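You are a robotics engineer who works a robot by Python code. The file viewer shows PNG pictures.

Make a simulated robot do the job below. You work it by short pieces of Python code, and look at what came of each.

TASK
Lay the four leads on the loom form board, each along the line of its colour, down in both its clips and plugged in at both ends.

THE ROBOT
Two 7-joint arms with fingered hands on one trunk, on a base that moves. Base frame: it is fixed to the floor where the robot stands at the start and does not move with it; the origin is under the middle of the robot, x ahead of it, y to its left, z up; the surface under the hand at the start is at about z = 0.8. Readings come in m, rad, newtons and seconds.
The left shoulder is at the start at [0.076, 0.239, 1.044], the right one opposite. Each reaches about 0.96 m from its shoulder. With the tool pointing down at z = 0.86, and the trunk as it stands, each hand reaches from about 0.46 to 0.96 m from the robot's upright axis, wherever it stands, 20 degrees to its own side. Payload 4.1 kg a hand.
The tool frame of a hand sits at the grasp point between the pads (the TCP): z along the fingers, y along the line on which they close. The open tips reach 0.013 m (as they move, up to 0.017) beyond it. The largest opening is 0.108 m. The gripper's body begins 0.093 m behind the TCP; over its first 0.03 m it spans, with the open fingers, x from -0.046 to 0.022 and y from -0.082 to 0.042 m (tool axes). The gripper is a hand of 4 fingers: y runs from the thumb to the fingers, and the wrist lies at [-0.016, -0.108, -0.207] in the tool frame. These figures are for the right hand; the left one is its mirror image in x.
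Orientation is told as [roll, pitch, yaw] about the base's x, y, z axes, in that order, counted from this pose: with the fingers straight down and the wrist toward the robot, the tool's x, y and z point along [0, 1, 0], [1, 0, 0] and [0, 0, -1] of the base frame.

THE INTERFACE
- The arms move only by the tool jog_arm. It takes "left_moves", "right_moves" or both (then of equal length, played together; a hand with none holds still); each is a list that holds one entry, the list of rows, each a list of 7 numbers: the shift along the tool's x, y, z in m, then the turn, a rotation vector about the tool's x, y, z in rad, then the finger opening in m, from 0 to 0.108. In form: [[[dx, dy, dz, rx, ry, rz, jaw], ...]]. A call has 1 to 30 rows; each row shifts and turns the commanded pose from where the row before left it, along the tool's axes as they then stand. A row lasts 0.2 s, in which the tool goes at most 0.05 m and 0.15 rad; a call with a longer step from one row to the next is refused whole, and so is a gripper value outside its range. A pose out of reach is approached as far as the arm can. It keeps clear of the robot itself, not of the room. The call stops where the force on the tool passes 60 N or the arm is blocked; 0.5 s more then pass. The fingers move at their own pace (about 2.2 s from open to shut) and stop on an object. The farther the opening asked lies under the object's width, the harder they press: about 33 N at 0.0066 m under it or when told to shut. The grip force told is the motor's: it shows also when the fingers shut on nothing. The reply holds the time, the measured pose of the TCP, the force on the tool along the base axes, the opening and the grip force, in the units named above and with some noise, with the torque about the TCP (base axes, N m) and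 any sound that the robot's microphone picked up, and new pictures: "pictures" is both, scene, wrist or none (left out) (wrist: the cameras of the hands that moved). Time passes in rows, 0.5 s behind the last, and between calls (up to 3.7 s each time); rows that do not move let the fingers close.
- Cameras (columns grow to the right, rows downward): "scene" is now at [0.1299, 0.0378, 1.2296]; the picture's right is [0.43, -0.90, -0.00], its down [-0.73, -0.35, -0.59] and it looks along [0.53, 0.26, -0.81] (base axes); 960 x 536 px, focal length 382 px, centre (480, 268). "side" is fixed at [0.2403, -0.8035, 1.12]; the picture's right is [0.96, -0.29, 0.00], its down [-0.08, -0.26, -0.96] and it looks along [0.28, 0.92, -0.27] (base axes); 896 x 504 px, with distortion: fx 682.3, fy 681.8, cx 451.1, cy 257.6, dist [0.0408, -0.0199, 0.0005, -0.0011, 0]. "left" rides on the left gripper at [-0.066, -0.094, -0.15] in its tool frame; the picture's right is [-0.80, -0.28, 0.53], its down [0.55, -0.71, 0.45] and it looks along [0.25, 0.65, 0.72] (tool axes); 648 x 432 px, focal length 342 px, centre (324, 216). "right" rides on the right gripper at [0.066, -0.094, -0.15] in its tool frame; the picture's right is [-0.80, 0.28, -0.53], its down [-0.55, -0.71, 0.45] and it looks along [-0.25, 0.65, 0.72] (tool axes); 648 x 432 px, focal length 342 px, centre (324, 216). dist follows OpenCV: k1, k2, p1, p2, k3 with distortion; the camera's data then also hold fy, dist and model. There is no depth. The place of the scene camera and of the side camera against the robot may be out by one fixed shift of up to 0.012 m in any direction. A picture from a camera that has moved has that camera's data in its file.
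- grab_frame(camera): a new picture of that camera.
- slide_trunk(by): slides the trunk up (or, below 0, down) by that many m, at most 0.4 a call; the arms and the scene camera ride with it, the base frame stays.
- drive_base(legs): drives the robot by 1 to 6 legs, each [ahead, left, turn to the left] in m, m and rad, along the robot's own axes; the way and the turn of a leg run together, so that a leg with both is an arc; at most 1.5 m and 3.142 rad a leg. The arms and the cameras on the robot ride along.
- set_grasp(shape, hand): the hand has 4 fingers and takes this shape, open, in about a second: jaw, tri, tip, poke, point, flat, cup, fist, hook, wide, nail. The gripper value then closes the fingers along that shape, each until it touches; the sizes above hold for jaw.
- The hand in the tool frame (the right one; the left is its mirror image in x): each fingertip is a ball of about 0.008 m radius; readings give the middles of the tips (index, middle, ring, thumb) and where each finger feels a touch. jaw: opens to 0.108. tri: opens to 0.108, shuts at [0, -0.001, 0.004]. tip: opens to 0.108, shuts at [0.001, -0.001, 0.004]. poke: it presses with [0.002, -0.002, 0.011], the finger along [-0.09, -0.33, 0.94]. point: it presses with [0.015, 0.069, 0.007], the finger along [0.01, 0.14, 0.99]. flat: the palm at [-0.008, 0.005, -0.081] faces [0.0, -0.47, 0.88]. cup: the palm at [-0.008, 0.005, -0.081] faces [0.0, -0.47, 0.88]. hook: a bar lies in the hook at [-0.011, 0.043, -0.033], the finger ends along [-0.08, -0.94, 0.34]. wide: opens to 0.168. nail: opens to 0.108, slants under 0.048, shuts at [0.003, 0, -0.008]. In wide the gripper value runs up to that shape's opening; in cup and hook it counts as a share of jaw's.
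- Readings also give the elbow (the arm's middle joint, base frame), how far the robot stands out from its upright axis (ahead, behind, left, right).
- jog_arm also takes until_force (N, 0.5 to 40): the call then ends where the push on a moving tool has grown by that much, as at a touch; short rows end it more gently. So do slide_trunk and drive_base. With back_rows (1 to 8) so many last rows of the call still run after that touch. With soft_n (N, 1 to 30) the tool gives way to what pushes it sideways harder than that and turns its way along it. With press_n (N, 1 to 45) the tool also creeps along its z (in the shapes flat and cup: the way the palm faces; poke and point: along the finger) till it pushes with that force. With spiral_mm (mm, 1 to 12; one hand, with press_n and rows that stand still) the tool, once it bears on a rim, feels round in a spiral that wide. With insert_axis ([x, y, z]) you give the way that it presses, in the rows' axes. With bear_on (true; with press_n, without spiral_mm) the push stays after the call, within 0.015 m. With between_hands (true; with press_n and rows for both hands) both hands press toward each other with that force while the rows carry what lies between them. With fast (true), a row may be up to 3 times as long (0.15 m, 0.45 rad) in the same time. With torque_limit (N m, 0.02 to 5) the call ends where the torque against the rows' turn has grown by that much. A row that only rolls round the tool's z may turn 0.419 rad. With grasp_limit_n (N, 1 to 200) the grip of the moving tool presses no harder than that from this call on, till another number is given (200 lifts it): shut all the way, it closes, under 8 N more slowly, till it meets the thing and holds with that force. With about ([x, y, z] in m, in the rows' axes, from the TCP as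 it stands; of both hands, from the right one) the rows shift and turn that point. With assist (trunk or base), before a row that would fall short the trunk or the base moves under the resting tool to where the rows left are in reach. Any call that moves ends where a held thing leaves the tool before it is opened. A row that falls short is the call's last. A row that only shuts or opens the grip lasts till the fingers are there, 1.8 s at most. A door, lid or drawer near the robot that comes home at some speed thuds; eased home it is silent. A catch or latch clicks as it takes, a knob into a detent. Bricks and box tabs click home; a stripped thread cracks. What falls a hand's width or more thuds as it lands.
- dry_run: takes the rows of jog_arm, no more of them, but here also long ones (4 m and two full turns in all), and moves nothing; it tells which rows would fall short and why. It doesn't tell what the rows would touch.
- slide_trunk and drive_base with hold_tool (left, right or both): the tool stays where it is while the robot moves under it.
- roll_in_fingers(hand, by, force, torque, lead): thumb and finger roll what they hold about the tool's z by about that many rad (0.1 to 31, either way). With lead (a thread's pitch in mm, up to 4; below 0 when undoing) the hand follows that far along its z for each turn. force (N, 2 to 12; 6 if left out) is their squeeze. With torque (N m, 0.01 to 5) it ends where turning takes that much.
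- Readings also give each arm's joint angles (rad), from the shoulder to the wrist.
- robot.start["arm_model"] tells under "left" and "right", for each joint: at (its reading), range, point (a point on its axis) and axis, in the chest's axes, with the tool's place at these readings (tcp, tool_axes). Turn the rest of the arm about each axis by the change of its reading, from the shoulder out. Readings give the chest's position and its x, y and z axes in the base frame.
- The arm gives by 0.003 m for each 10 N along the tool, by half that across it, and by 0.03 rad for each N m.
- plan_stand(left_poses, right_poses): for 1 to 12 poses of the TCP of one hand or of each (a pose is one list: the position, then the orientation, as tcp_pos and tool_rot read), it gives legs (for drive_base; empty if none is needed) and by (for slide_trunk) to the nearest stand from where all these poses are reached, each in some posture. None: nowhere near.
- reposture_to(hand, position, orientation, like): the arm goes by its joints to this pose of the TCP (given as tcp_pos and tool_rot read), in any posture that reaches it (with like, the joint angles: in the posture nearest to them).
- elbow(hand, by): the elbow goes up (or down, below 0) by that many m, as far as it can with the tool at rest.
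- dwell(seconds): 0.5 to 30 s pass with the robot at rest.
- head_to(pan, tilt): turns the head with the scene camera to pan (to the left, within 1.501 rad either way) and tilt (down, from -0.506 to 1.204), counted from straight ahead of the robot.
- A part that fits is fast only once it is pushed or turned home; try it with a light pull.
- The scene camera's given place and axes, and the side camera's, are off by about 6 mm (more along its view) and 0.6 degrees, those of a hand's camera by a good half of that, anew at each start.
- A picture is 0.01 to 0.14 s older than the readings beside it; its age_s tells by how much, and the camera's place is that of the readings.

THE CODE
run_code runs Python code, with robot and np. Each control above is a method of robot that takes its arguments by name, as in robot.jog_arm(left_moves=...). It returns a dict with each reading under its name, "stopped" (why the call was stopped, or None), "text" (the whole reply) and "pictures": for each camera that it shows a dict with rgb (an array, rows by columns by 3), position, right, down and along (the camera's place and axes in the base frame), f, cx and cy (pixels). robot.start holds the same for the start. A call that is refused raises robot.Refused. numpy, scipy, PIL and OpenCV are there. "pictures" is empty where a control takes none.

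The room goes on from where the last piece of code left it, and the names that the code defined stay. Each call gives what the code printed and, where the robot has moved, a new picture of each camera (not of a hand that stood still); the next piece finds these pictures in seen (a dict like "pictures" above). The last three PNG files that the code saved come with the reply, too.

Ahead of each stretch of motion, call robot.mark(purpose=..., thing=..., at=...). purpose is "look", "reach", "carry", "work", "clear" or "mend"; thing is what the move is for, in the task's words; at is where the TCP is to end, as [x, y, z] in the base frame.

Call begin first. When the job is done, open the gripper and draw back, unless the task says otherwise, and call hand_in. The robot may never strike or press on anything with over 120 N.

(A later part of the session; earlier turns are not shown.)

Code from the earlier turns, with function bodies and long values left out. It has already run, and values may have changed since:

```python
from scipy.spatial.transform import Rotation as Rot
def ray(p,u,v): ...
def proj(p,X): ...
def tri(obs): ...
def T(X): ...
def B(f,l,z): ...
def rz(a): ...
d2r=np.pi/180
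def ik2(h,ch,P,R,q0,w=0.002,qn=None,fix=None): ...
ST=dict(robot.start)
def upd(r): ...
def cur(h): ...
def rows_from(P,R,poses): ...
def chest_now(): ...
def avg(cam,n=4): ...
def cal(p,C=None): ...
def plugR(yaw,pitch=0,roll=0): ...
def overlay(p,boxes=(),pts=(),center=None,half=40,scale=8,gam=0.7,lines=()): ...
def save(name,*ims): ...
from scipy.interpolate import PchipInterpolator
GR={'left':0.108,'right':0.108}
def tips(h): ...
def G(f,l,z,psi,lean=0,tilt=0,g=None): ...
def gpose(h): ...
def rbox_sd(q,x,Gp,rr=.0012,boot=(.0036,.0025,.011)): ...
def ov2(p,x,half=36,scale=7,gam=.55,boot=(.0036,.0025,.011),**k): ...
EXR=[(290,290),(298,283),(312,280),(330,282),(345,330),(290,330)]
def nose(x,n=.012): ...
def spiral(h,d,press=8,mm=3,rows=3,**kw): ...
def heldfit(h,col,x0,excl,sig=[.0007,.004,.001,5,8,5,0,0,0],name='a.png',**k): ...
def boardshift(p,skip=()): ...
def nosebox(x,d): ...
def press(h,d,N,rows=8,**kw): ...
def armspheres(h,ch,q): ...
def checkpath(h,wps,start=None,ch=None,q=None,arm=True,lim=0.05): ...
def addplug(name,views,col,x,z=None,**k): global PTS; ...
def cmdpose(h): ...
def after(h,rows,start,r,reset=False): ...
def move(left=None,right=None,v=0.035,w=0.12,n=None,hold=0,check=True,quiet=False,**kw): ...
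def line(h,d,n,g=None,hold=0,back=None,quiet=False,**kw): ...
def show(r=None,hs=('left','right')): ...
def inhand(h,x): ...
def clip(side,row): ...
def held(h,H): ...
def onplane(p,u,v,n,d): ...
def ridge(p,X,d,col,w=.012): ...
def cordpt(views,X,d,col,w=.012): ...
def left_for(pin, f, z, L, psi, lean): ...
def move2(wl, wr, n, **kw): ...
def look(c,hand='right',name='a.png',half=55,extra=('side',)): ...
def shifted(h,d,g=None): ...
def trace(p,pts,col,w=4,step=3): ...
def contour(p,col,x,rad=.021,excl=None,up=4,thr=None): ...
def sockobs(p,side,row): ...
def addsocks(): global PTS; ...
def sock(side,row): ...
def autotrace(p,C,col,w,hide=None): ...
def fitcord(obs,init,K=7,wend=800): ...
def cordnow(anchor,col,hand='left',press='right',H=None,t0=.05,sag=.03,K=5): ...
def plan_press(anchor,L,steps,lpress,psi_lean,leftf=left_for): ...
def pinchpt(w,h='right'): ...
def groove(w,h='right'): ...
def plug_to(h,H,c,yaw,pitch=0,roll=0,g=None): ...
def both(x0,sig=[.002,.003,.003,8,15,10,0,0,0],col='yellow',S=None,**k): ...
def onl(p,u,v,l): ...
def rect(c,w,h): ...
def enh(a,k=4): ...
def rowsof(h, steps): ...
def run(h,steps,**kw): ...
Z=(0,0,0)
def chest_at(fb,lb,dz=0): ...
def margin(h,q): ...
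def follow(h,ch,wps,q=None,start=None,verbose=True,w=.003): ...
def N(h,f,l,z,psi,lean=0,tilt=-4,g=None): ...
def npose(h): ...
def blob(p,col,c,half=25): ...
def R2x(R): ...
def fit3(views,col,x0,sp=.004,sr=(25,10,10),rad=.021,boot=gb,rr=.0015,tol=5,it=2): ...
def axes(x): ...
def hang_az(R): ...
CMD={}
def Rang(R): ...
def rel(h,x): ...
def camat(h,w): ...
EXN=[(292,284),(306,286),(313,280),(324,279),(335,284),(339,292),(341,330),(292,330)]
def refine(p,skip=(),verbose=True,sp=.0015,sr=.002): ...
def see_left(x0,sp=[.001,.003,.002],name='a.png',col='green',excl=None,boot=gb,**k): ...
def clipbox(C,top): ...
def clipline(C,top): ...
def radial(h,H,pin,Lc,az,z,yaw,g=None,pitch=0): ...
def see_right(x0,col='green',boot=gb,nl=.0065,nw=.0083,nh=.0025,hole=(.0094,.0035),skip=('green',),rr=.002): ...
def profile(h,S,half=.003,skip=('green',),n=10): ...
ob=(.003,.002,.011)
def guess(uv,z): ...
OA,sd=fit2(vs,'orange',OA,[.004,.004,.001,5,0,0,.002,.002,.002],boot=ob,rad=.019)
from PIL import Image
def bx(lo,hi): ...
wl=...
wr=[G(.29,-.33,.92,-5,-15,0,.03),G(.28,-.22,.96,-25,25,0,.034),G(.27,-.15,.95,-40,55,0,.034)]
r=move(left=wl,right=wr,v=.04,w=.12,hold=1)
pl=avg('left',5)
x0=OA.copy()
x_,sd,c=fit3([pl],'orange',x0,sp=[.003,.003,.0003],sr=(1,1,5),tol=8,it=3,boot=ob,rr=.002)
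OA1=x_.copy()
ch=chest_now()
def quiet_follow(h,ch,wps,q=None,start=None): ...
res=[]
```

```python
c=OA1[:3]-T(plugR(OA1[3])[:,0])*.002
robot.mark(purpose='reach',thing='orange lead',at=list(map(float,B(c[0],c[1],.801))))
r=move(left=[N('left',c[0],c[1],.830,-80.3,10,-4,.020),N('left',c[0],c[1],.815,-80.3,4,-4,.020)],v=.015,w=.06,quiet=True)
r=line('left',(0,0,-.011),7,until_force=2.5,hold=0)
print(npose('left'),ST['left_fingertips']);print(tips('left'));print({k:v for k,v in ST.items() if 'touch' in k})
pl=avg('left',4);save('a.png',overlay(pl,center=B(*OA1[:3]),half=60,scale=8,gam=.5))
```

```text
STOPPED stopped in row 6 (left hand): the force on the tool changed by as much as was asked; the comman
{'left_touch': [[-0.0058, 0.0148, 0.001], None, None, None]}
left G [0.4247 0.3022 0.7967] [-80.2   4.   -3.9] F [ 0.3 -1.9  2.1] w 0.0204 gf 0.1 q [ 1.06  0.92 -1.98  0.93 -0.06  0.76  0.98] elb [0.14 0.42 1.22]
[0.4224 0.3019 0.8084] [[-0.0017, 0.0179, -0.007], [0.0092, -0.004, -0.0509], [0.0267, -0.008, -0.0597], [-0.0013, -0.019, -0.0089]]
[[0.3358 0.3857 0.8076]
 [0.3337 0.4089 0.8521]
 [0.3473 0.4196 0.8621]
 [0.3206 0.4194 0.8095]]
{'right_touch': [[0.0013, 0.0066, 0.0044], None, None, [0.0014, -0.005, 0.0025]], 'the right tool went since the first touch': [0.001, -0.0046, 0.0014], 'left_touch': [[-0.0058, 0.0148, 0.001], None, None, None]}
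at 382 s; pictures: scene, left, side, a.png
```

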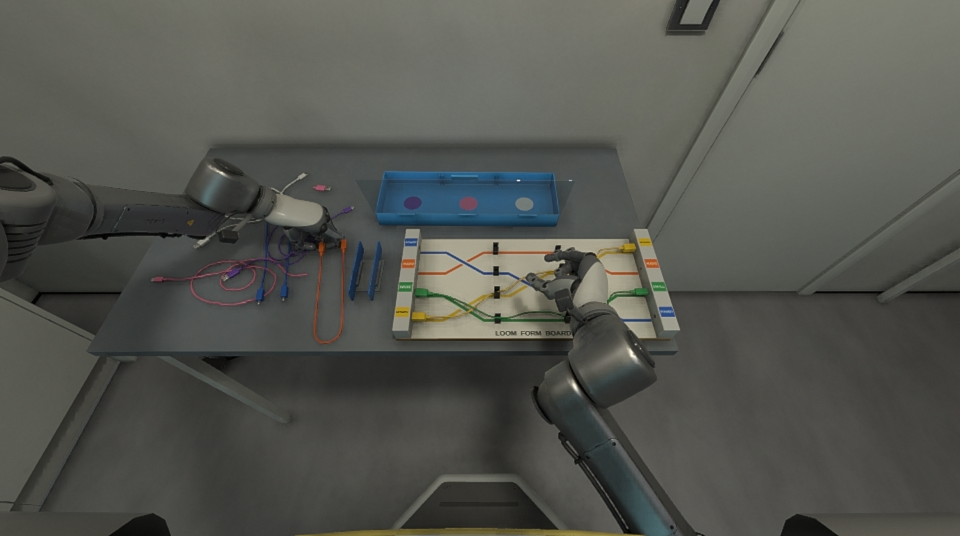

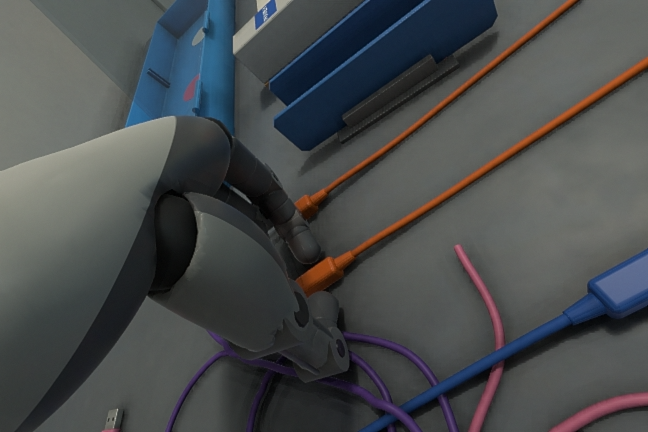

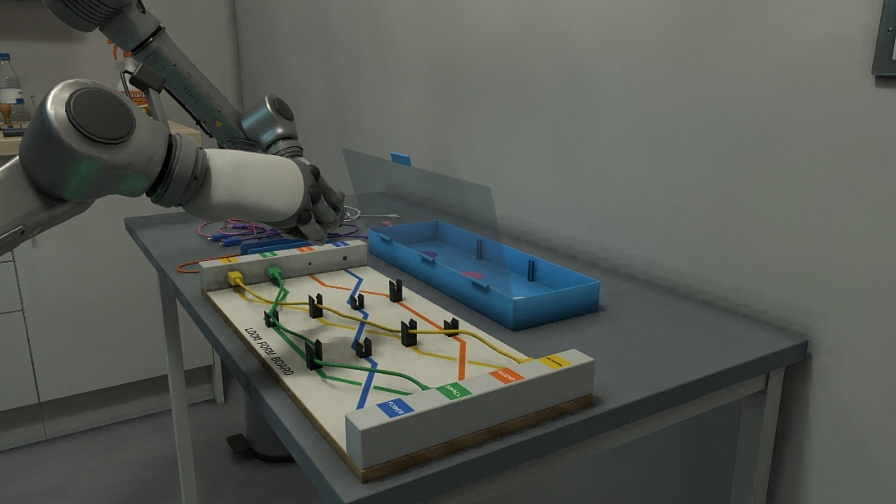

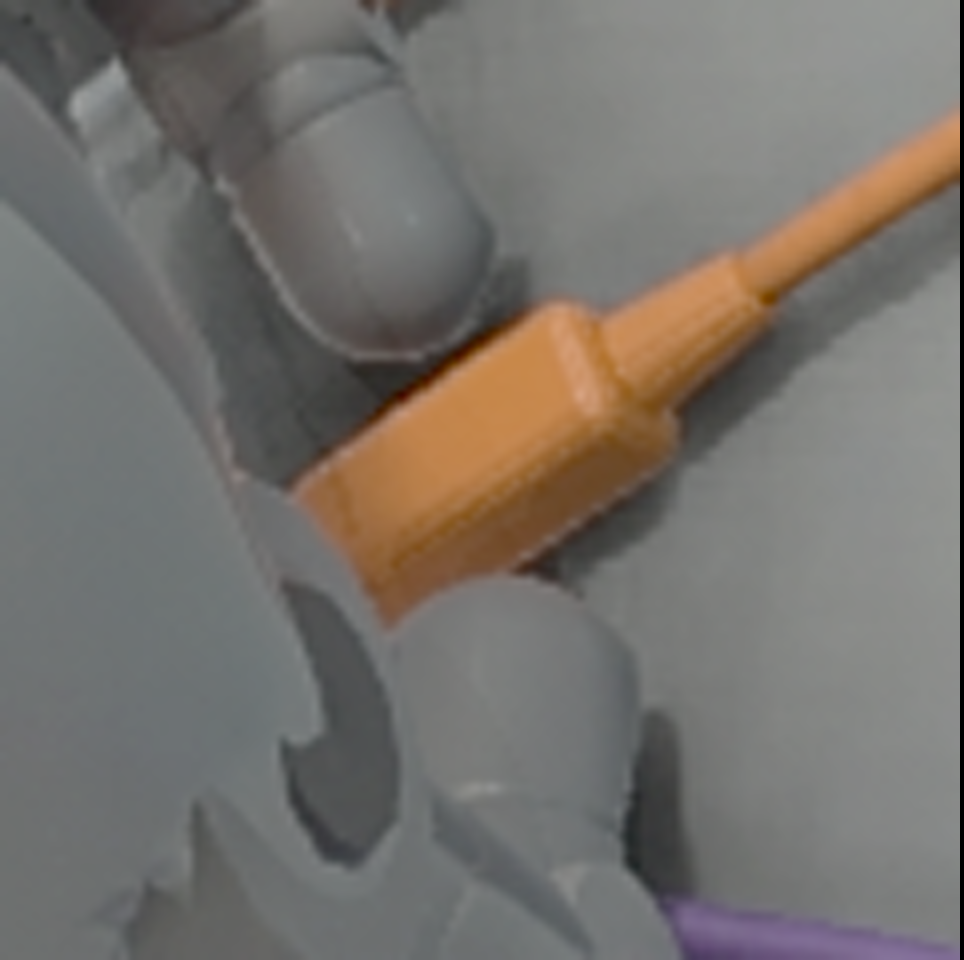

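```python
robot.mark(purpose='reach',thing='orange lead',at=list(map(float,cur('left')[0])))
P,R=cur('left');ax=[float(x) for x in R.T@B(0,0,-1)]
rows=[[0,0,0,-.018,0,0,.020],[0,0,0,-.018,0,0,.020],[0,0,0,0,0,0,.020]]+[[0,0,0,0,0,0,0.]]*4
r=upd(robot.jog_arm(left_moves=[rows],press_n=4,insert_axis=ax,grasp_limit_n=6));GR['left']=0.;CMD['left']=None;show(r,('left',))
print(npose('left'),ST['left_fingertips']);print(tips('left'));print(r.get('left_touch'))
pl=avg('left',4);pl['excl']=EXN
x_,sd,c=fit3([pl],'orange',OA1,sp=[.003,.003,.001],sr=(6,4,5),tol=6,it=3,boot=ob,rr=.002);print(x_,sd,c);rel('left',x_)
save('a.png',ov2(pl,x_,half=50,scale=8,gam=.6,boot=ob),overlay(pl,center=B(*OA1[:3]),half=50,scale=8,gam=.5))
```

```text
{'left_touch': [[-0.0036, 0.0044, -0.0049], None, None, [-0.0019, -0.006, -0.0081]]}
left G [0.4248 0.3011 0.7972] [-80.3   4.2  -1.9] F [ 0.1 -0.5  3.5] w 0.0061 gf 6.2 q [ 1.04  0.92 -1.96  0.9  -0.04  0.79  0.95] elb [0.13 0.42 1.21]
[0.4224 0.3012 0.8089] [[-0.0033, 0.0105, -0.0081], [0.0088, -0.0029, -0.0609], [0.0268, -0.006, -0.0685], [-0.002, -0.0117, -0.0088]]
[[0.3314 0.3911 0.8094]
 [0.3325 0.4085 0.8624]
 [0.3469 0.4189 0.8712]
 [0.3233 0.4118 0.8094]]
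[[-0.0036, 0.0044, -0.0049], None, None, [-0.0019, -0.006, -0.0081]]
[ 0.4221  0.3018  0.8058  7.5995 -0.0092 -0.3988  0.0255  0.0098  0.0092] [0.0006 0.0007 0.0009 5.4435 3.4168 2.5048] 0.09063279447642582
plug centre from the tips (nose, side, up) mm [ 1.   0.1 -3.6] tip line in plug axes [-0.03 -1.   -0.01]
at 385 s; pictures: scene, left, side, a.png
```

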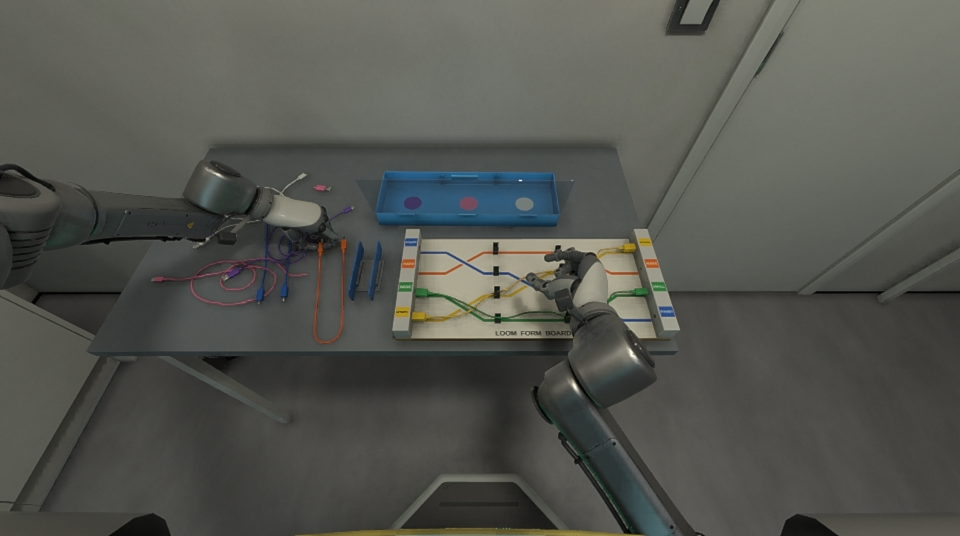

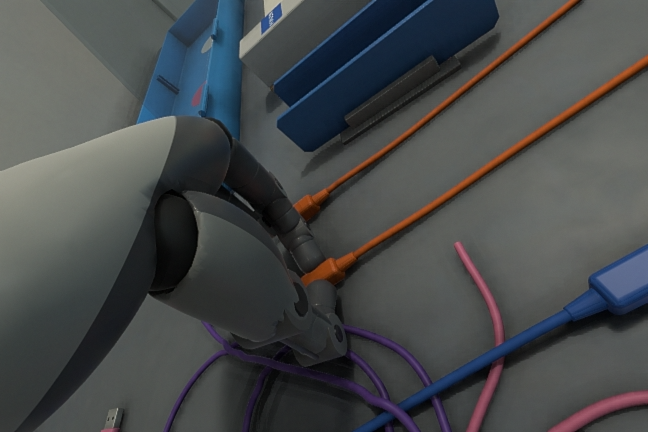

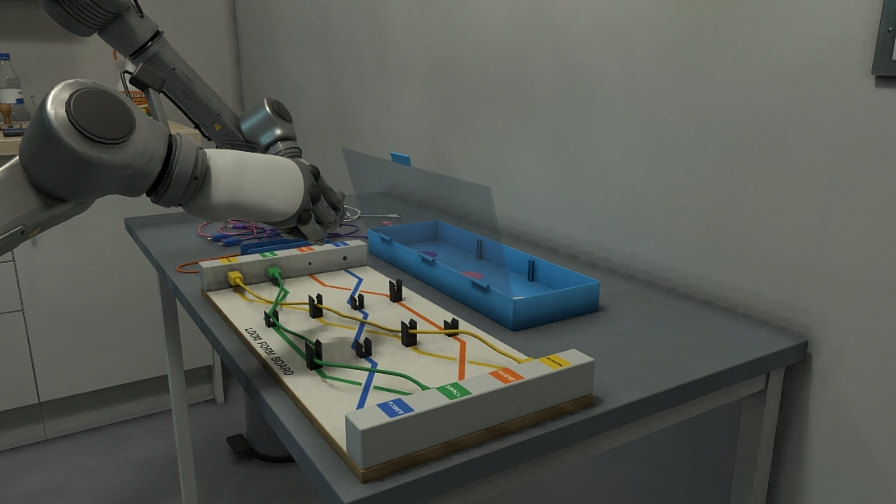

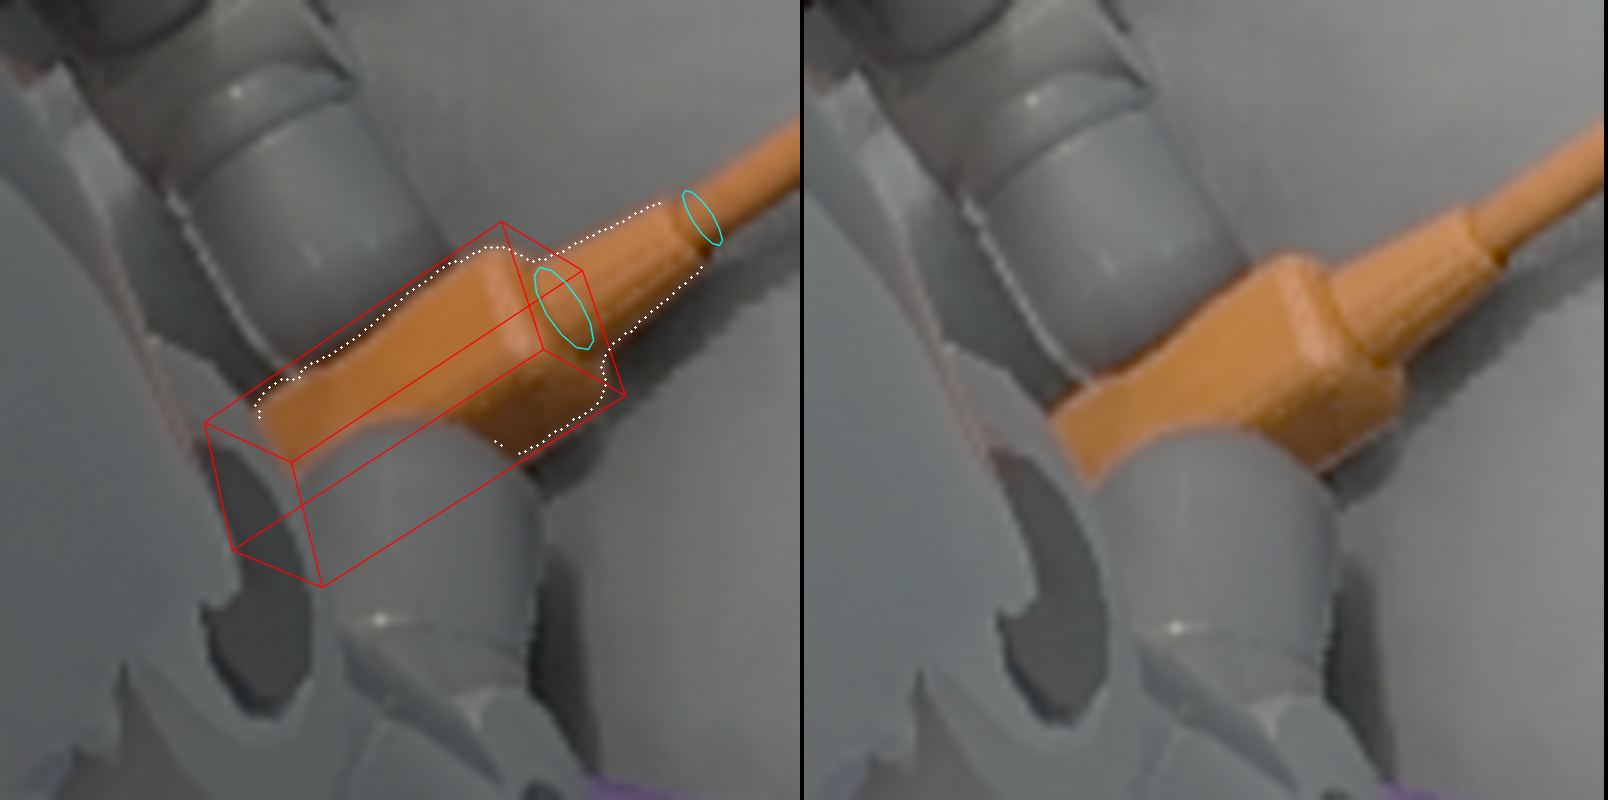

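```python
HO=inhand('left',x_);HL=HO;HO0=(HO[0].copy(),HO[1].copy());ch=chest_now()
def liftrows(keys,lat,g):
    # keys: (row,f,l,z,psi,lean,tilt); lat: (row0,row1,df,dl) glide with a triangular speed
    k=np.array(keys,float);sp=PchipInterpolator(k[:,0],k[:,1:]);out=[]
    for i in range(1,int(k[-1,0])+1):
        y=sp(i);s=np.clip((i-lat[0])/(lat[1]-lat[0]),0,1);s=2*s*s if s<.5 else 1-2*(1-s)**2
        out.append(N('left',y[0]+lat[2]*s,y[1]+lat[3]*s,*y[2:],g))
    return out
p0=npose('left');a0=gpose('left')[1]
for end in[(-40,42,0),(-50,40,15),(-55,35,20),(-45,35,15)]:
    keys=[(0,*p0,*a0),(2,p0[0],p0[1],p0[2]+.012,*a0),(5,.415,.298,.90,-79,10,2),(10,.41,.29,1.115,-72,25,14),(14,.42,.283,1.27,-64,33,21),(19,.42,.28,1.395,-60,35,22),(30,.42,.28,1.40,*end)]
    wps=liftrows(keys,(16,30,-.03,-.25),0.)
    em,mg,q,el=quiet_follow('left',ch,wps);a=np.array(rows_from(*cur('left'),wps))
    print(end,round(em,4),round(mg,2),np.round(q,2),np.round(el,2),hang_az(wps[-1][1]),np.linalg.norm(a[:,:3],axis=1).max(),np.linalg.norm(a[:,3:6],axis=1).max())
for psi in(-60,-50,-40,-30): follow('right',ch,[G(.365,0,.92,psi,62,0)])
```

```text
(-40, 42, 0) 0.0544 0.03 [ 2.74  0.76 -2.54  1.64 -0.92  0.53  2.97] [0.01 0.23 1.7 ] (np.float64(226.7235207673628), np.float64(52.152737381975584)) 0.04665565248052089 0.08148919458545838
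(-50, 40, 15) 0.0569 0.03 [ 2.71  0.96 -2.54  1.79 -1.02  0.18  2.97] [0.   0.31 1.68] (np.float64(209.0087184658751), np.float64(54.900291950690246)) 0.04665565248052089 0.08148919458545838
(-55, 35, 20) 0.0336 0.03 [ 2.67  1.04 -2.54  1.86 -1.03  0.03  2.97] [0.01 0.34 1.66] (np.float64(200.19210795239186), np.float64(60.382055498539025)) 0.04665565248052089 0.08148919458545838
(-45, 35, 15) 0.0589 0.03 [ 2.7   0.95 -2.54  1.77 -0.92  0.23  2.97] [0.01 0.3  1.68] (np.float64(213.05165465802625), np.float64(59.69003953831831)) 0.04665565248052089 0.08148919458545838
[ 0.362 -0.002  0.922] err 0.0000 marg 0.14 q [ 0.02 -0.26 -0.67  1.48 -1.27 -1.02  2.46] elb [-0.13 -0.17  0.95] {}
[ 0.362 -0.002  0.922] err 0.0000 marg 0.21 q [-0.   -0.2  -0.66  1.57 -1.12 -0.86  2.29] elb [-0.14 -0.2   0.94] {}
[ 0.363 -0.003  0.922] err 0.0000 marg 0.28 q [ 0.   -0.12 -0.65  1.65 -0.89 -0.75  2.09] elb [-0.13 -0.22  0.93] {}
[ 0.363 -0.003  0.922] err 0.0000 marg 0.39 q [ 0.05 -0.01 -0.68  1.72 -0.62 -0.69  1.92] elb [-0.12 -0.27  0.93] {}
at 385 s; pictures: none, as the robot has not moved
```

```python
res=[]
for mid in[(-60,35,22),(-60,45,35),(-50,45,38),(-75,40,22),(-70,55,30)]:
  for end in[(-40,42,5),(-45,45,20),(-55,45,25),(-70,45,25),(-82,45,20),(-60,55,30)]:
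    m=np.array(mid);keys=[(0,*p0,*a0),(2,p0[0],p0[1],p0[2]+.012,*a0),(5,.415,.298,.90,-79,10,3),(10,.41,.29,1.115,*(a0+(m-a0)*.62)),(14,.42,.283,1.27,*(a0+(m-a0)*.9)),(19,.42,.28,1.395,*mid),(30,.42,.28,1.40,*end)]
    wps=liftrows(keys,(16,30,-.03,-.23),0.);em,mg,q,el=quiet_follow('left',ch,wps[1::2])
    d=robot.dry_run(left_moves=[rows_from(*cur('left'),wps)])
    res.append((round(mg,2),round(em,3),mid,end,'short' if 'fall short' in d['text'] else 'ok',np.round(q,2),np.round(el,2),round(hang_az(wps[-1][1])[0])))
for x in sorted(res,key=lambda x:-x[0]): print(x)
```

```text
(0.51, np.float64(0.0), (-75, 40, 22), (-82, 45, 20), 'ok', array([ 2.13,  1.38, -1.99,  1.99, -0.55,  0.03,  1.82]), array([0.04, 0.46, 1.53]), 176)
(0.23, np.float64(0.0), (-75, 40, 22), (-70, 45, 25), 'ok', array([ 2.39,  1.3 , -2.33,  2.14, -0.34, -0.34,  1.8 ]), array([0.03, 0.43, 1.58]), 185)
(0.2, np.float64(0.0), (-60, 45, 35), (-82, 45, 20), 'ok', array([ 1.52,  1.35, -1.15,  2.26,  0.98, -0.5 ,  0.2 ]), array([0.08, 0.49, 1.43]), 176)
(0.2, np.float64(0.0), (-70, 55, 30), (-82, 45, 20), 'ok', array([ 1.55,  1.36, -1.18,  2.26,  0.97, -0.49,  0.22]), array([0.07, 0.49, 1.43]), 176)
(0.19, np.float64(0.0), (-75, 40, 22), (-60, 55, 30), 'ok', array([ 2.37,  1.19, -2.34,  2.32, -0.12, -0.91,  1.61]), array([0.05, 0.4 , 1.59]), 196)
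(0.18, np.float64(0.0), (-70, 55, 30), (-70, 45, 25), 'ok', array([ 1.4 ,  1.27, -1.04,  2.32,  0.63, -0.77,  0.55]), array([0.1 , 0.48, 1.39]), 185)
(0.17, np.float64(0.0), (-60, 45, 35), (-70, 45, 25), 'ok', array([ 1.39,  1.27, -1.03,  2.32,  0.63, -0.77,  0.55]), array([0.1 , 0.48, 1.39]), 185)
(0.16, np.float64(0.0), (-50, 45, 38), (-82, 45, 20), 'ok', array([ 1.46,  1.33, -1.06,  2.26,  1.02, -0.55,  0.16]), array([0.08, 0.49, 1.41]), 176)
(0.15, np.float64(0.0), (-60, 35, 22), (-82, 45, 20), 'ok', array([ 2.11,  1.38, -1.95,  1.96, -0.7 ,  0.06,  1.97]), array([0.04, 0.46, 1.53]), 176)
(0.15, np.float64(0.0), (-60, 45, 35), (-40, 42, 5), 'ok', array([ 1.71,  0.99, -1.12,  2.22,  0.94, -1.58,  0.64]), array([0.17, 0.38, 1.46]), 224)
(0.14, np.float64(0.0), (-60, 45, 35), (-55, 45, 25), 'ok', array([ 1.44,  1.14, -1.04,  2.36,  0.52, -1.19,  0.7 ]), array([0.14, 0.45, 1.39]), 200)
(0.14, np.float64(0.0), (-50, 45, 38), (-70, 45, 25), 'ok', array([ 1.34,  1.24, -0.96,  2.32,  0.66, -0.81,  0.5 ]), array([0.1 , 0.48, 1.38]), 185)
(0.14, np.float64(0.0), (-70, 55, 30), (-40, 42, 5), 'ok', array([ 1.72,  1.  , -1.13,  2.22,  0.95, -1.57,  0.64]), array([0.17, 0.38, 1.46]), 224)
(0.14, np.float64(0.0), (-70, 55, 30), (-55, 45, 25), 'ok', array([ 1.44,  1.14, -1.04,  2.36,  0.52, -1.19,  0.7 ]), array([0.14, 0.44, 1.39]), 200)
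(0.13, np.float64(0.0), (-60, 45, 35), (-45, 45, 20), 'ok', array([ 1.55,  1.05, -1.09,  2.34,  0.59, -1.46,  0.73]), array([0.16, 0.41, 1.41]), 213)
(0.13, np.float64(0.0), (-60, 45, 35), (-60, 55, 30), 'ok', array([ 1.33,  1.11, -1.04,  2.39,  0.23, -1.19,  0.69]), array([0.14, 0.45, 1.36]), 196)
(0.13, np.float64(0.0), (-50, 45, 38), (-40, 42, 5), 'ok', array([ 1.64,  0.95, -1.02,  2.21,  0.92, -1.65,  0.59]), array([0.18, 0.37, 1.43]), 224)
(0.13, np.float64(0.0), (-50, 45, 38), (-55, 45, 25), 'ok', array([ 1.39,  1.11, -0.97,  2.36,  0.52, -1.22,  0.66]), array([0.14, 0.44, 1.37]), 200)
(0.13, np.float64(0.0), (-70, 55, 30), (-45, 45, 20), 'ok', array([ 1.54,  1.05, -1.08,  2.34,  0.59, -1.47,  0.73]), array([0.16, 0.41, 1.41]), 213)
(0.13, np.float64(0.0), (-70, 55, 30), (-60, 55, 30), 'ok', array([ 1.33,  1.11, -1.03,  2.39,  0.23, -1.19,  0.69]), array([0.14, 0.45, 1.35]), 196)
(0.12, np.float64(0.0), (-50, 45, 38), (-45, 45, 20), 'ok', array([ 1.49,  1.01, -1.01,  2.34,  0.58, -1.51,  0.68]), array([0.17, 0.4 , 1.39]), 213)
(0.12, np.float64(0.0), (-50, 45, 38), (-60, 55, 30), 'ok', array([ 1.3 ,  1.08, -0.99,  2.39,  0.24, -1.21,  0.65]), array([0.14, 0.44, 1.34]), 196)
(0.03, np.float64(0.067), (-60, 35, 22), (-40, 42, 5), 'ok', array([ 2.73,  0.86, -2.54,  1.68, -0.97,  0.47,  2.97]), array([0.  , 0.27, 1.69]), 224)
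(0.03, np.float64(0.098), (-60, 35, 22), (-45, 45, 20), 'ok', array([ 2.71,  1.02, -2.54,  1.77, -1.07,  0.2 ,  2.97]), array([-0.  ,  0.33,  1.67]), 213)
(0.03, np.float64(0.074), (-60, 35, 22), (-55, 45, 25), 'ok', array([ 2.67,  1.12, -2.54,  1.86, -1.17, -0.01,  2.97]), array([-0.  ,  0.36,  1.65]), 200)
(0.03, np.float64(0.0), (-60, 35, 22), (-70, 45, 25), 'ok', array([ 2.48,  1.25, -2.45,  2.1 , -0.54, -0.33,  2.06]), array([0.02, 0.41, 1.6 ]), 185)
(0.03, np.float64(0.0), (-60, 35, 22), (-60, 55, 30), 'ok', array([ 2.52,  1.1 , -2.53,  2.3 , -0.2 , -0.89,  1.8 ]), array([0.04, 0.37, 1.63]), 196)
(0.03, np.float64(0.067), (-75, 40, 22), (-40, 42, 5), 'ok', array([ 2.73,  0.86, -2.54,  1.68, -0.97,  0.47,  2.97]), array([0.  , 0.27, 1.69]), 224)
(0.03, np.float64(0.0), (-75, 40, 22), (-45, 45, 20), 'ok', array([ 2.67,  0.98, -2.54,  2.3 ,  0.35, -0.78,  1.64]), array([0.01, 0.32, 1.67]), 213)
(0.03, np.float64(0.0), (-75, 40, 22), (-55, 45, 25), 'ok', array([ 2.59,  1.11, -2.54,  2.27, -0.01, -0.67,  1.77]), array([0.02, 0.37, 1.64]), 200)
at 385 s; pictures: scene, side
```

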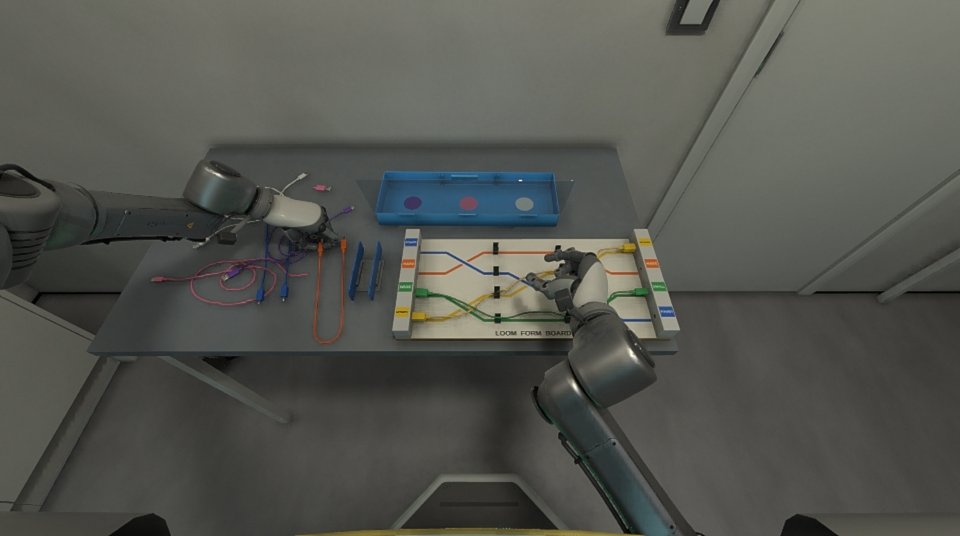

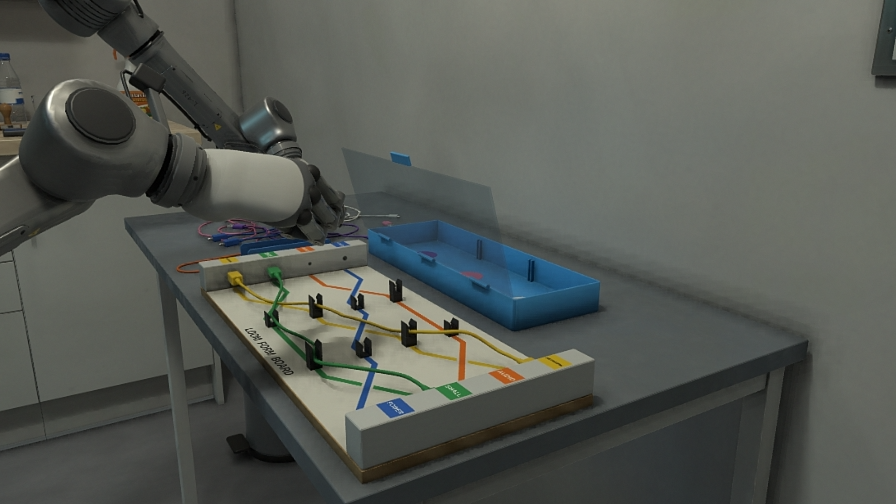

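```python
mid=(-56,45,36);end=(-41,42,7);m=np.array(mid)
keys=[(0,*p0,*a0),(2,p0[0],p0[1],p0[2]+.012,*a0),(5,.415,.298,.90,-79,10,3),(10,.41,.29,1.115,*(a0+(m-a0)*.62)),(14,.42,.283,1.27,*(a0+(m-a0)*.9)),(19,.42,.28,1.395,*mid),(30,.42,.28,1.40,*end)]
wps=liftrows(keys,(16,30,-.03,-.24),0.);st=cur('left');rows=rows_from(*st,wps)
d=robot.dry_run(left_moves=[rows]);assert 'fall short' not in d['text']
robot.mark(purpose='carry',thing='orange lead',at=list(map(float,wps[-1][0])))
r=upd(robot.jog_arm(left_moves=[rows],grasp_limit_n=3));after('left',rows,st,r);show(r,('left',));print(ST['left_fingertips'],r.get('left_touch'))
```

```text
{'left_touch': [[-0.0034, 0.0036, -0.0076], None, None, [-0.0028, -0.0056, -0.0085]]}
left G [0.3985 0.0457 1.3922] [-41.2  42.1   7. ] F [-0.6 -0.   0.7] w 0.0056 gf 3.1 q [ 1.66  0.96 -1.05  2.23  0.89 -1.61  0.62] elb [0.18 0.37 1.44]
[[-0.0031, 0.0098, -0.007], [0.0093, -0.0038, -0.0577], [0.0277, -0.0069, -0.0662], [-0.0014, -0.0123, -0.0091]] [[-0.0034, 0.0036, -0.0076], None, None, [-0.0028, -0.0056, -0.0085]]
at 392 s; pictures: scene, left, side
```

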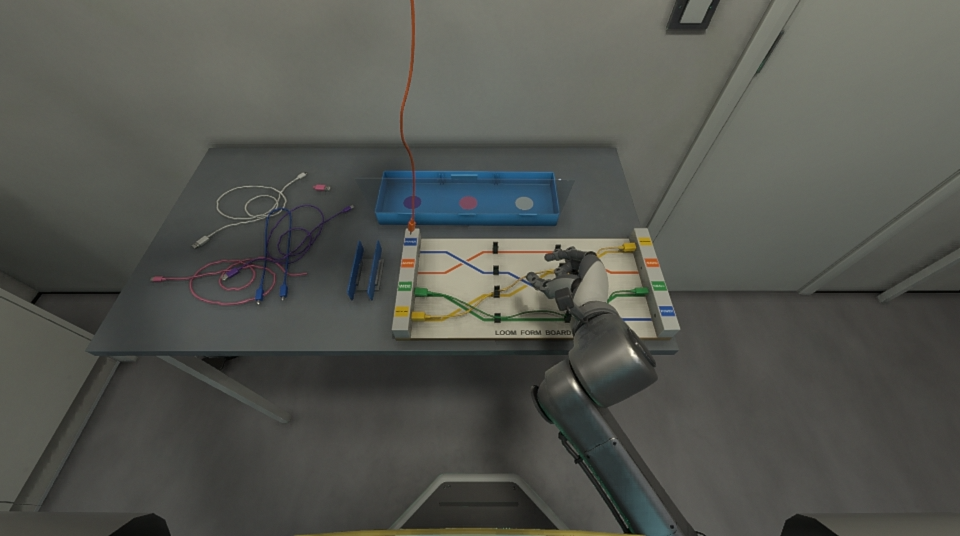

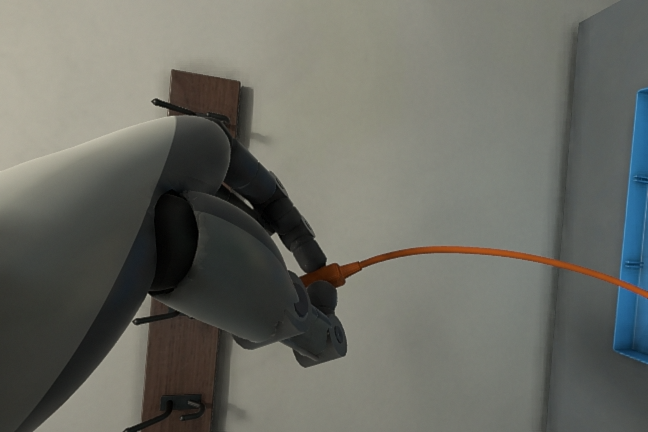

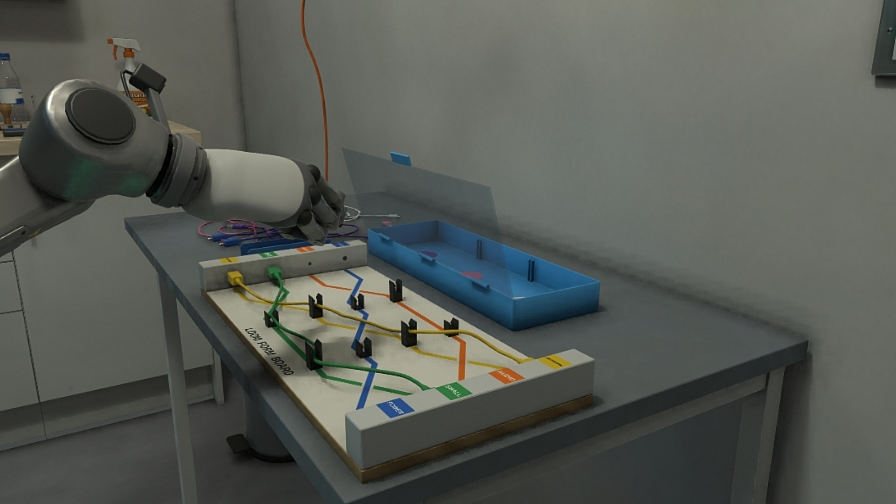

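```python
def omask(rgb):
    a=rgb.astype(float);return (a[...,0]>1.45*a[...,1])&(a[...,0]>1.9*a[...,2])&(a[...,0]>70)
obs=[]
for i in range(4):
    ps=avg('scene',1);pd=avg('side',1)
    m=omask(ps['rgb']);m[:215]=0;m[236:]=0;m[:,:380]=0;m[:,460:]=0;yy,xx=np.nonzero(m)
    m2=omask(pd['rgb']);x2=np.nonzero(m2[165:175,280:380])[1].mean()+280
    print(xx.mean(),yy.mean(),len(xx),x2)
pr=avg('right',2);Image.fromarray(pr['rgb'].astype(np.uint8)).save('a.png')
o,d=ray(cal(ps),xx.mean(),yy.mean())
for z in(.89,.90,.91,.92,.93,.94): X=o+d*(z-o[2])/d[2];print(T(X),proj(cal(pd),X),proj(cal(pr),X))
```

```text
444.13513513513516 229.3783783783784 74 336.5
444.32394366197184 229.56338028169014 71 336.5
444.37142857142857 229.6 70 336.5
444.37142857142857 229.6 70 336.5
[0.4016 0.0189 0.89  ] [357.9874 227.196 ] [115.2625 337.3027]
[0.3932 0.0177 0.9   ] [352.5576 221.106 ] [107.557  337.5034]
[0.3848 0.0165 0.91  ] [347.0328 214.9105] [ 99.1618 337.7221]
[0.3765 0.0154 0.92  ] [341.4102 208.6066] [ 89.98   337.9613]
[0.3681 0.0142 0.93  ] [335.6872 202.1913] [ 79.8955 338.224 ]
[0.3597 0.013  0.94  ] [329.8607 195.6614] [ 68.7686 338.5139]
at 396 s; pictures: a.png
```

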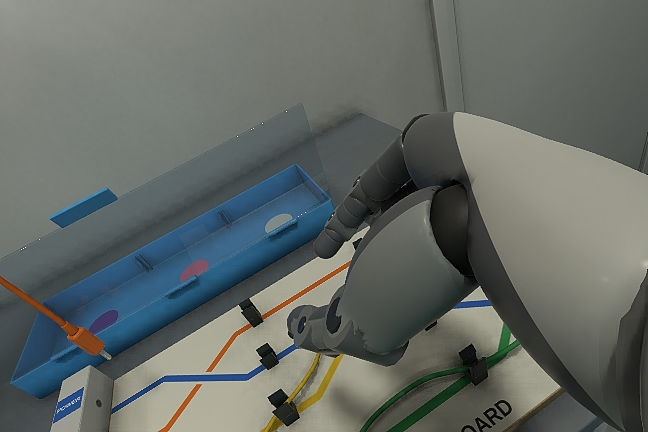

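```python
def hangR(az):  # nose down, the plug's up side toward azimuth az
    n=B(0,0,-1.);u=B(np.cos(az*d2r),np.sin(az*d2r),0);return np.array([n,np.cross(u,n),u]).T
def azof(x): u=T(plugR(*x[3:6])[:,2]);return np.degrees(np.arctan2(u[1],u[0]))%360
pr=avg('right',4);ps=avg('scene',4);pr['excl']=EXR
X,e=tri([(cal(ps),444.4,231),(cal(pr),87,341)]);print(T(X),e)
best=[]
for az in(195,225,255):
    x0=np.r_[T(X),R2x(hangR(az)),.0255,.0098,.0095]
    x_,sd,c=fit3([pr,ps],'orange',x0,sp=.005,sr=(25,15,15),tol=6,it=3,boot=ob,rr=.002);print(az,x_[:3],axes(x_),azof(x_),sd,c);best.append((c,x_))
x_=min(best,key=lambda t:t[0])[1];XH=x_.copy()
save('a.png',ov2(pr,x_,half=35,scale=11,boot=ob),ov2(ps,x_,half=20,scale=19,boot=ob));print(hang_az(cur('left')[1]))
```

```text
[0.3708 0.0148 0.9227] [7.732105354746849e-05, 7.732105354737575e-05]
195 [0.3704 0.0143 0.9241] ('nose', array([ 0.06,  0.04, -1.  ]), 'up', array([-0.91, -0.4 , -0.07])) 203.7603558536677 [0.0008 0.0005 0.0006 2.5274 2.6718 0.8104] 0.04113973574810399
225 [0.3704 0.0144 0.924 ] ('nose', array([ 0.07,  0.05, -1.  ]), 'up', array([-0.68, -0.73, -0.08])) 227.10336976565148 [0.0007 0.0005 0.0006 2.5885 2.1397 0.6135] 0.018122610798677323
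255 [0.3705 0.0145 0.9239] ('nose', array([ 0.07,  0.05, -1.  ]), 'up', array([-0.67, -0.73, -0.08])) 227.48296718348396 [0.0007 0.0005 0.0006 2.616  1.9735 1.0567] 0.021787570190063655
(np.float64(222.14602799634804), np.float64(52.107562018759204))
at 396 s; pictures: a.png
```

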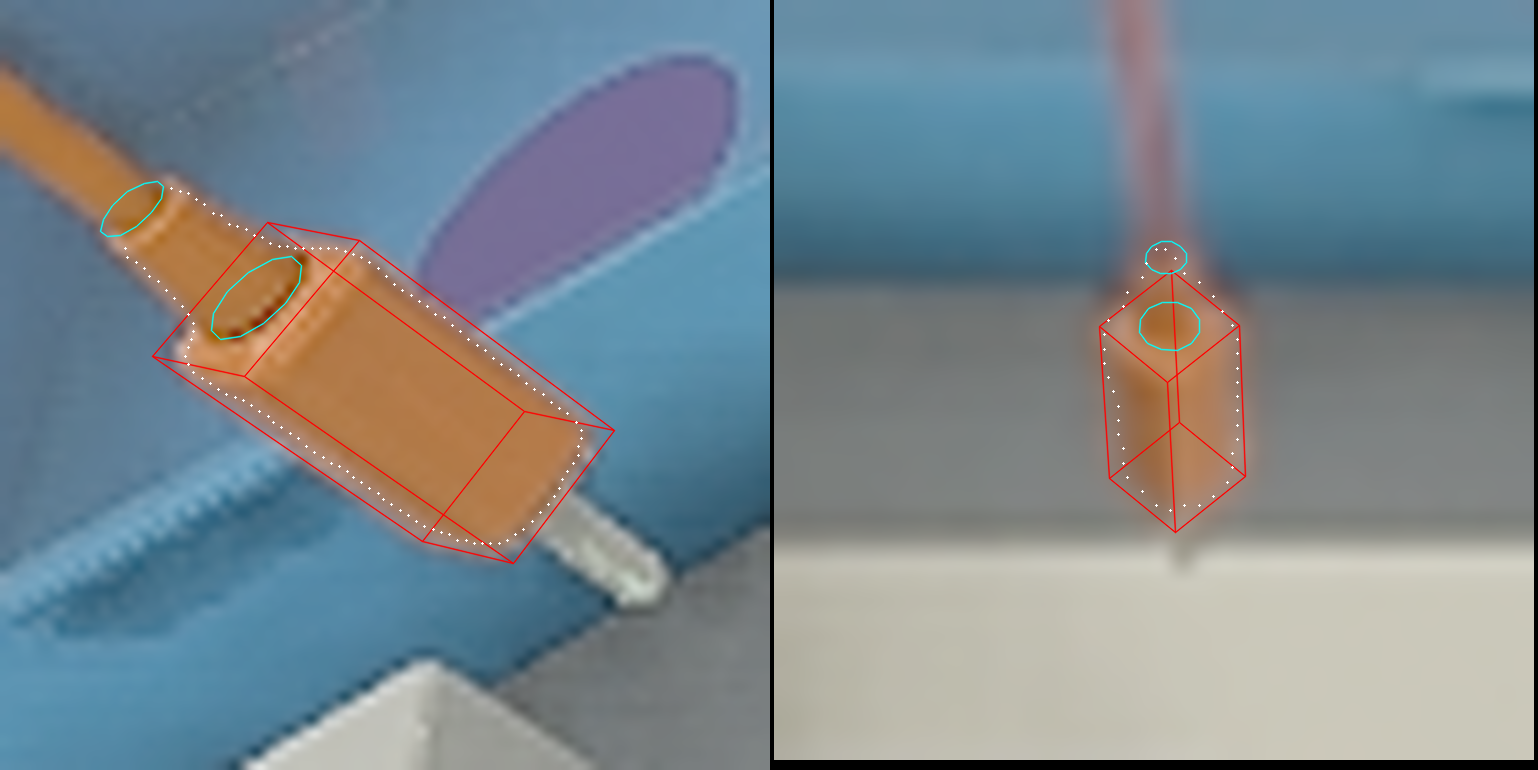

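```python
def midair(x,ln=70,back=.0015,up=.0005,g=.034,off=0):
    Rp=plugR(*x[3:6]);psi=azof(x)-270;s=T(Rp[:,1]);w=G(0,0,0,psi,ln,0);R=w[1]
    tgt=B(*x[:3])-back*Rp[:,0]+(up+off)*Rp[:,2];return (tgt-R@np.array([.0013,.0008,.0035]),R,g)
w1=midair(XH,off=.075,g=.04);w2=midair(XH,off=.032,g=.04)
follow('right',chest_now(),[w1,w2,midair(XH)])
robot.mark(purpose='reach',thing='orange lead',at=list(map(float,midair(XH)[0])))
r=move(right=[w1,w2],v=.03,w=.1,pictures='both')
def hangfit(x,pr,ps,col='orange',boot=ob,name='a.png',sp=.004):
    pr['excl']=EXR
    x_,sd,c=fit3([pr,ps],col,x,sp=sp,sr=(12,6,6),tol=9,it=3,boot=boot,rr=.002);print(x_[:3],axes(x_),round(azof(x_),1),sd,round(c,3))
    if name: save(name,ov2(pr,x_,half=50,scale=8,boot=boot),ov2(ps,x_,half=20,scale=19,boot=boot))
    return x_
XH2=hangfit(XH,avg('right',2),avg('scene',2))
```

```text
[ 0.316 -0.043  0.919] err 0.0001 marg 0.27 q [-0.21 -0.13 -0.58  1.72 -1.12 -0.51  2.28] elb [-0.21 -0.22  0.94] {}
[ 0.345 -0.011  0.923] err 0.0000 marg 0.20 q [-0.13 -0.2  -0.56  1.62 -1.16 -0.52  2.31] elb [-0.18 -0.2   0.94] {}
[0.367 0.012 0.925] err 0.0000 marg 0.16 q [-0.06 -0.24 -0.54  1.53 -1.19 -0.53  2.34] elb [-0.15 -0.18  0.94] {}
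{'left_touch': [[-0.0021, 0.0031, -0.008], None, None, [-0.0016, -0.0056, -0.0081]]}
right G [ 0.3499 -0.0136  0.9195] [-42.8  70.    0.5] F [ 0.4 -0.7  0.8] w 0.0389 gf 0.1 q [ 0.01  0.03 -0.76  1.64 -1.1  -0.74  2.53] elb [-0.13 -0.28  0.93]
[0.3707 0.0115 0.9255] ('nose', array([ 0.1 ,  0.04, -0.99]), 'up', array([-0.71, -0.7 , -0.1 ])) 224.6 [0.0014 0.0003 0.0009 4.1405 1.4589 1.0312] 0.025
at 399 s; pictures: scene, right, side, a.png
```

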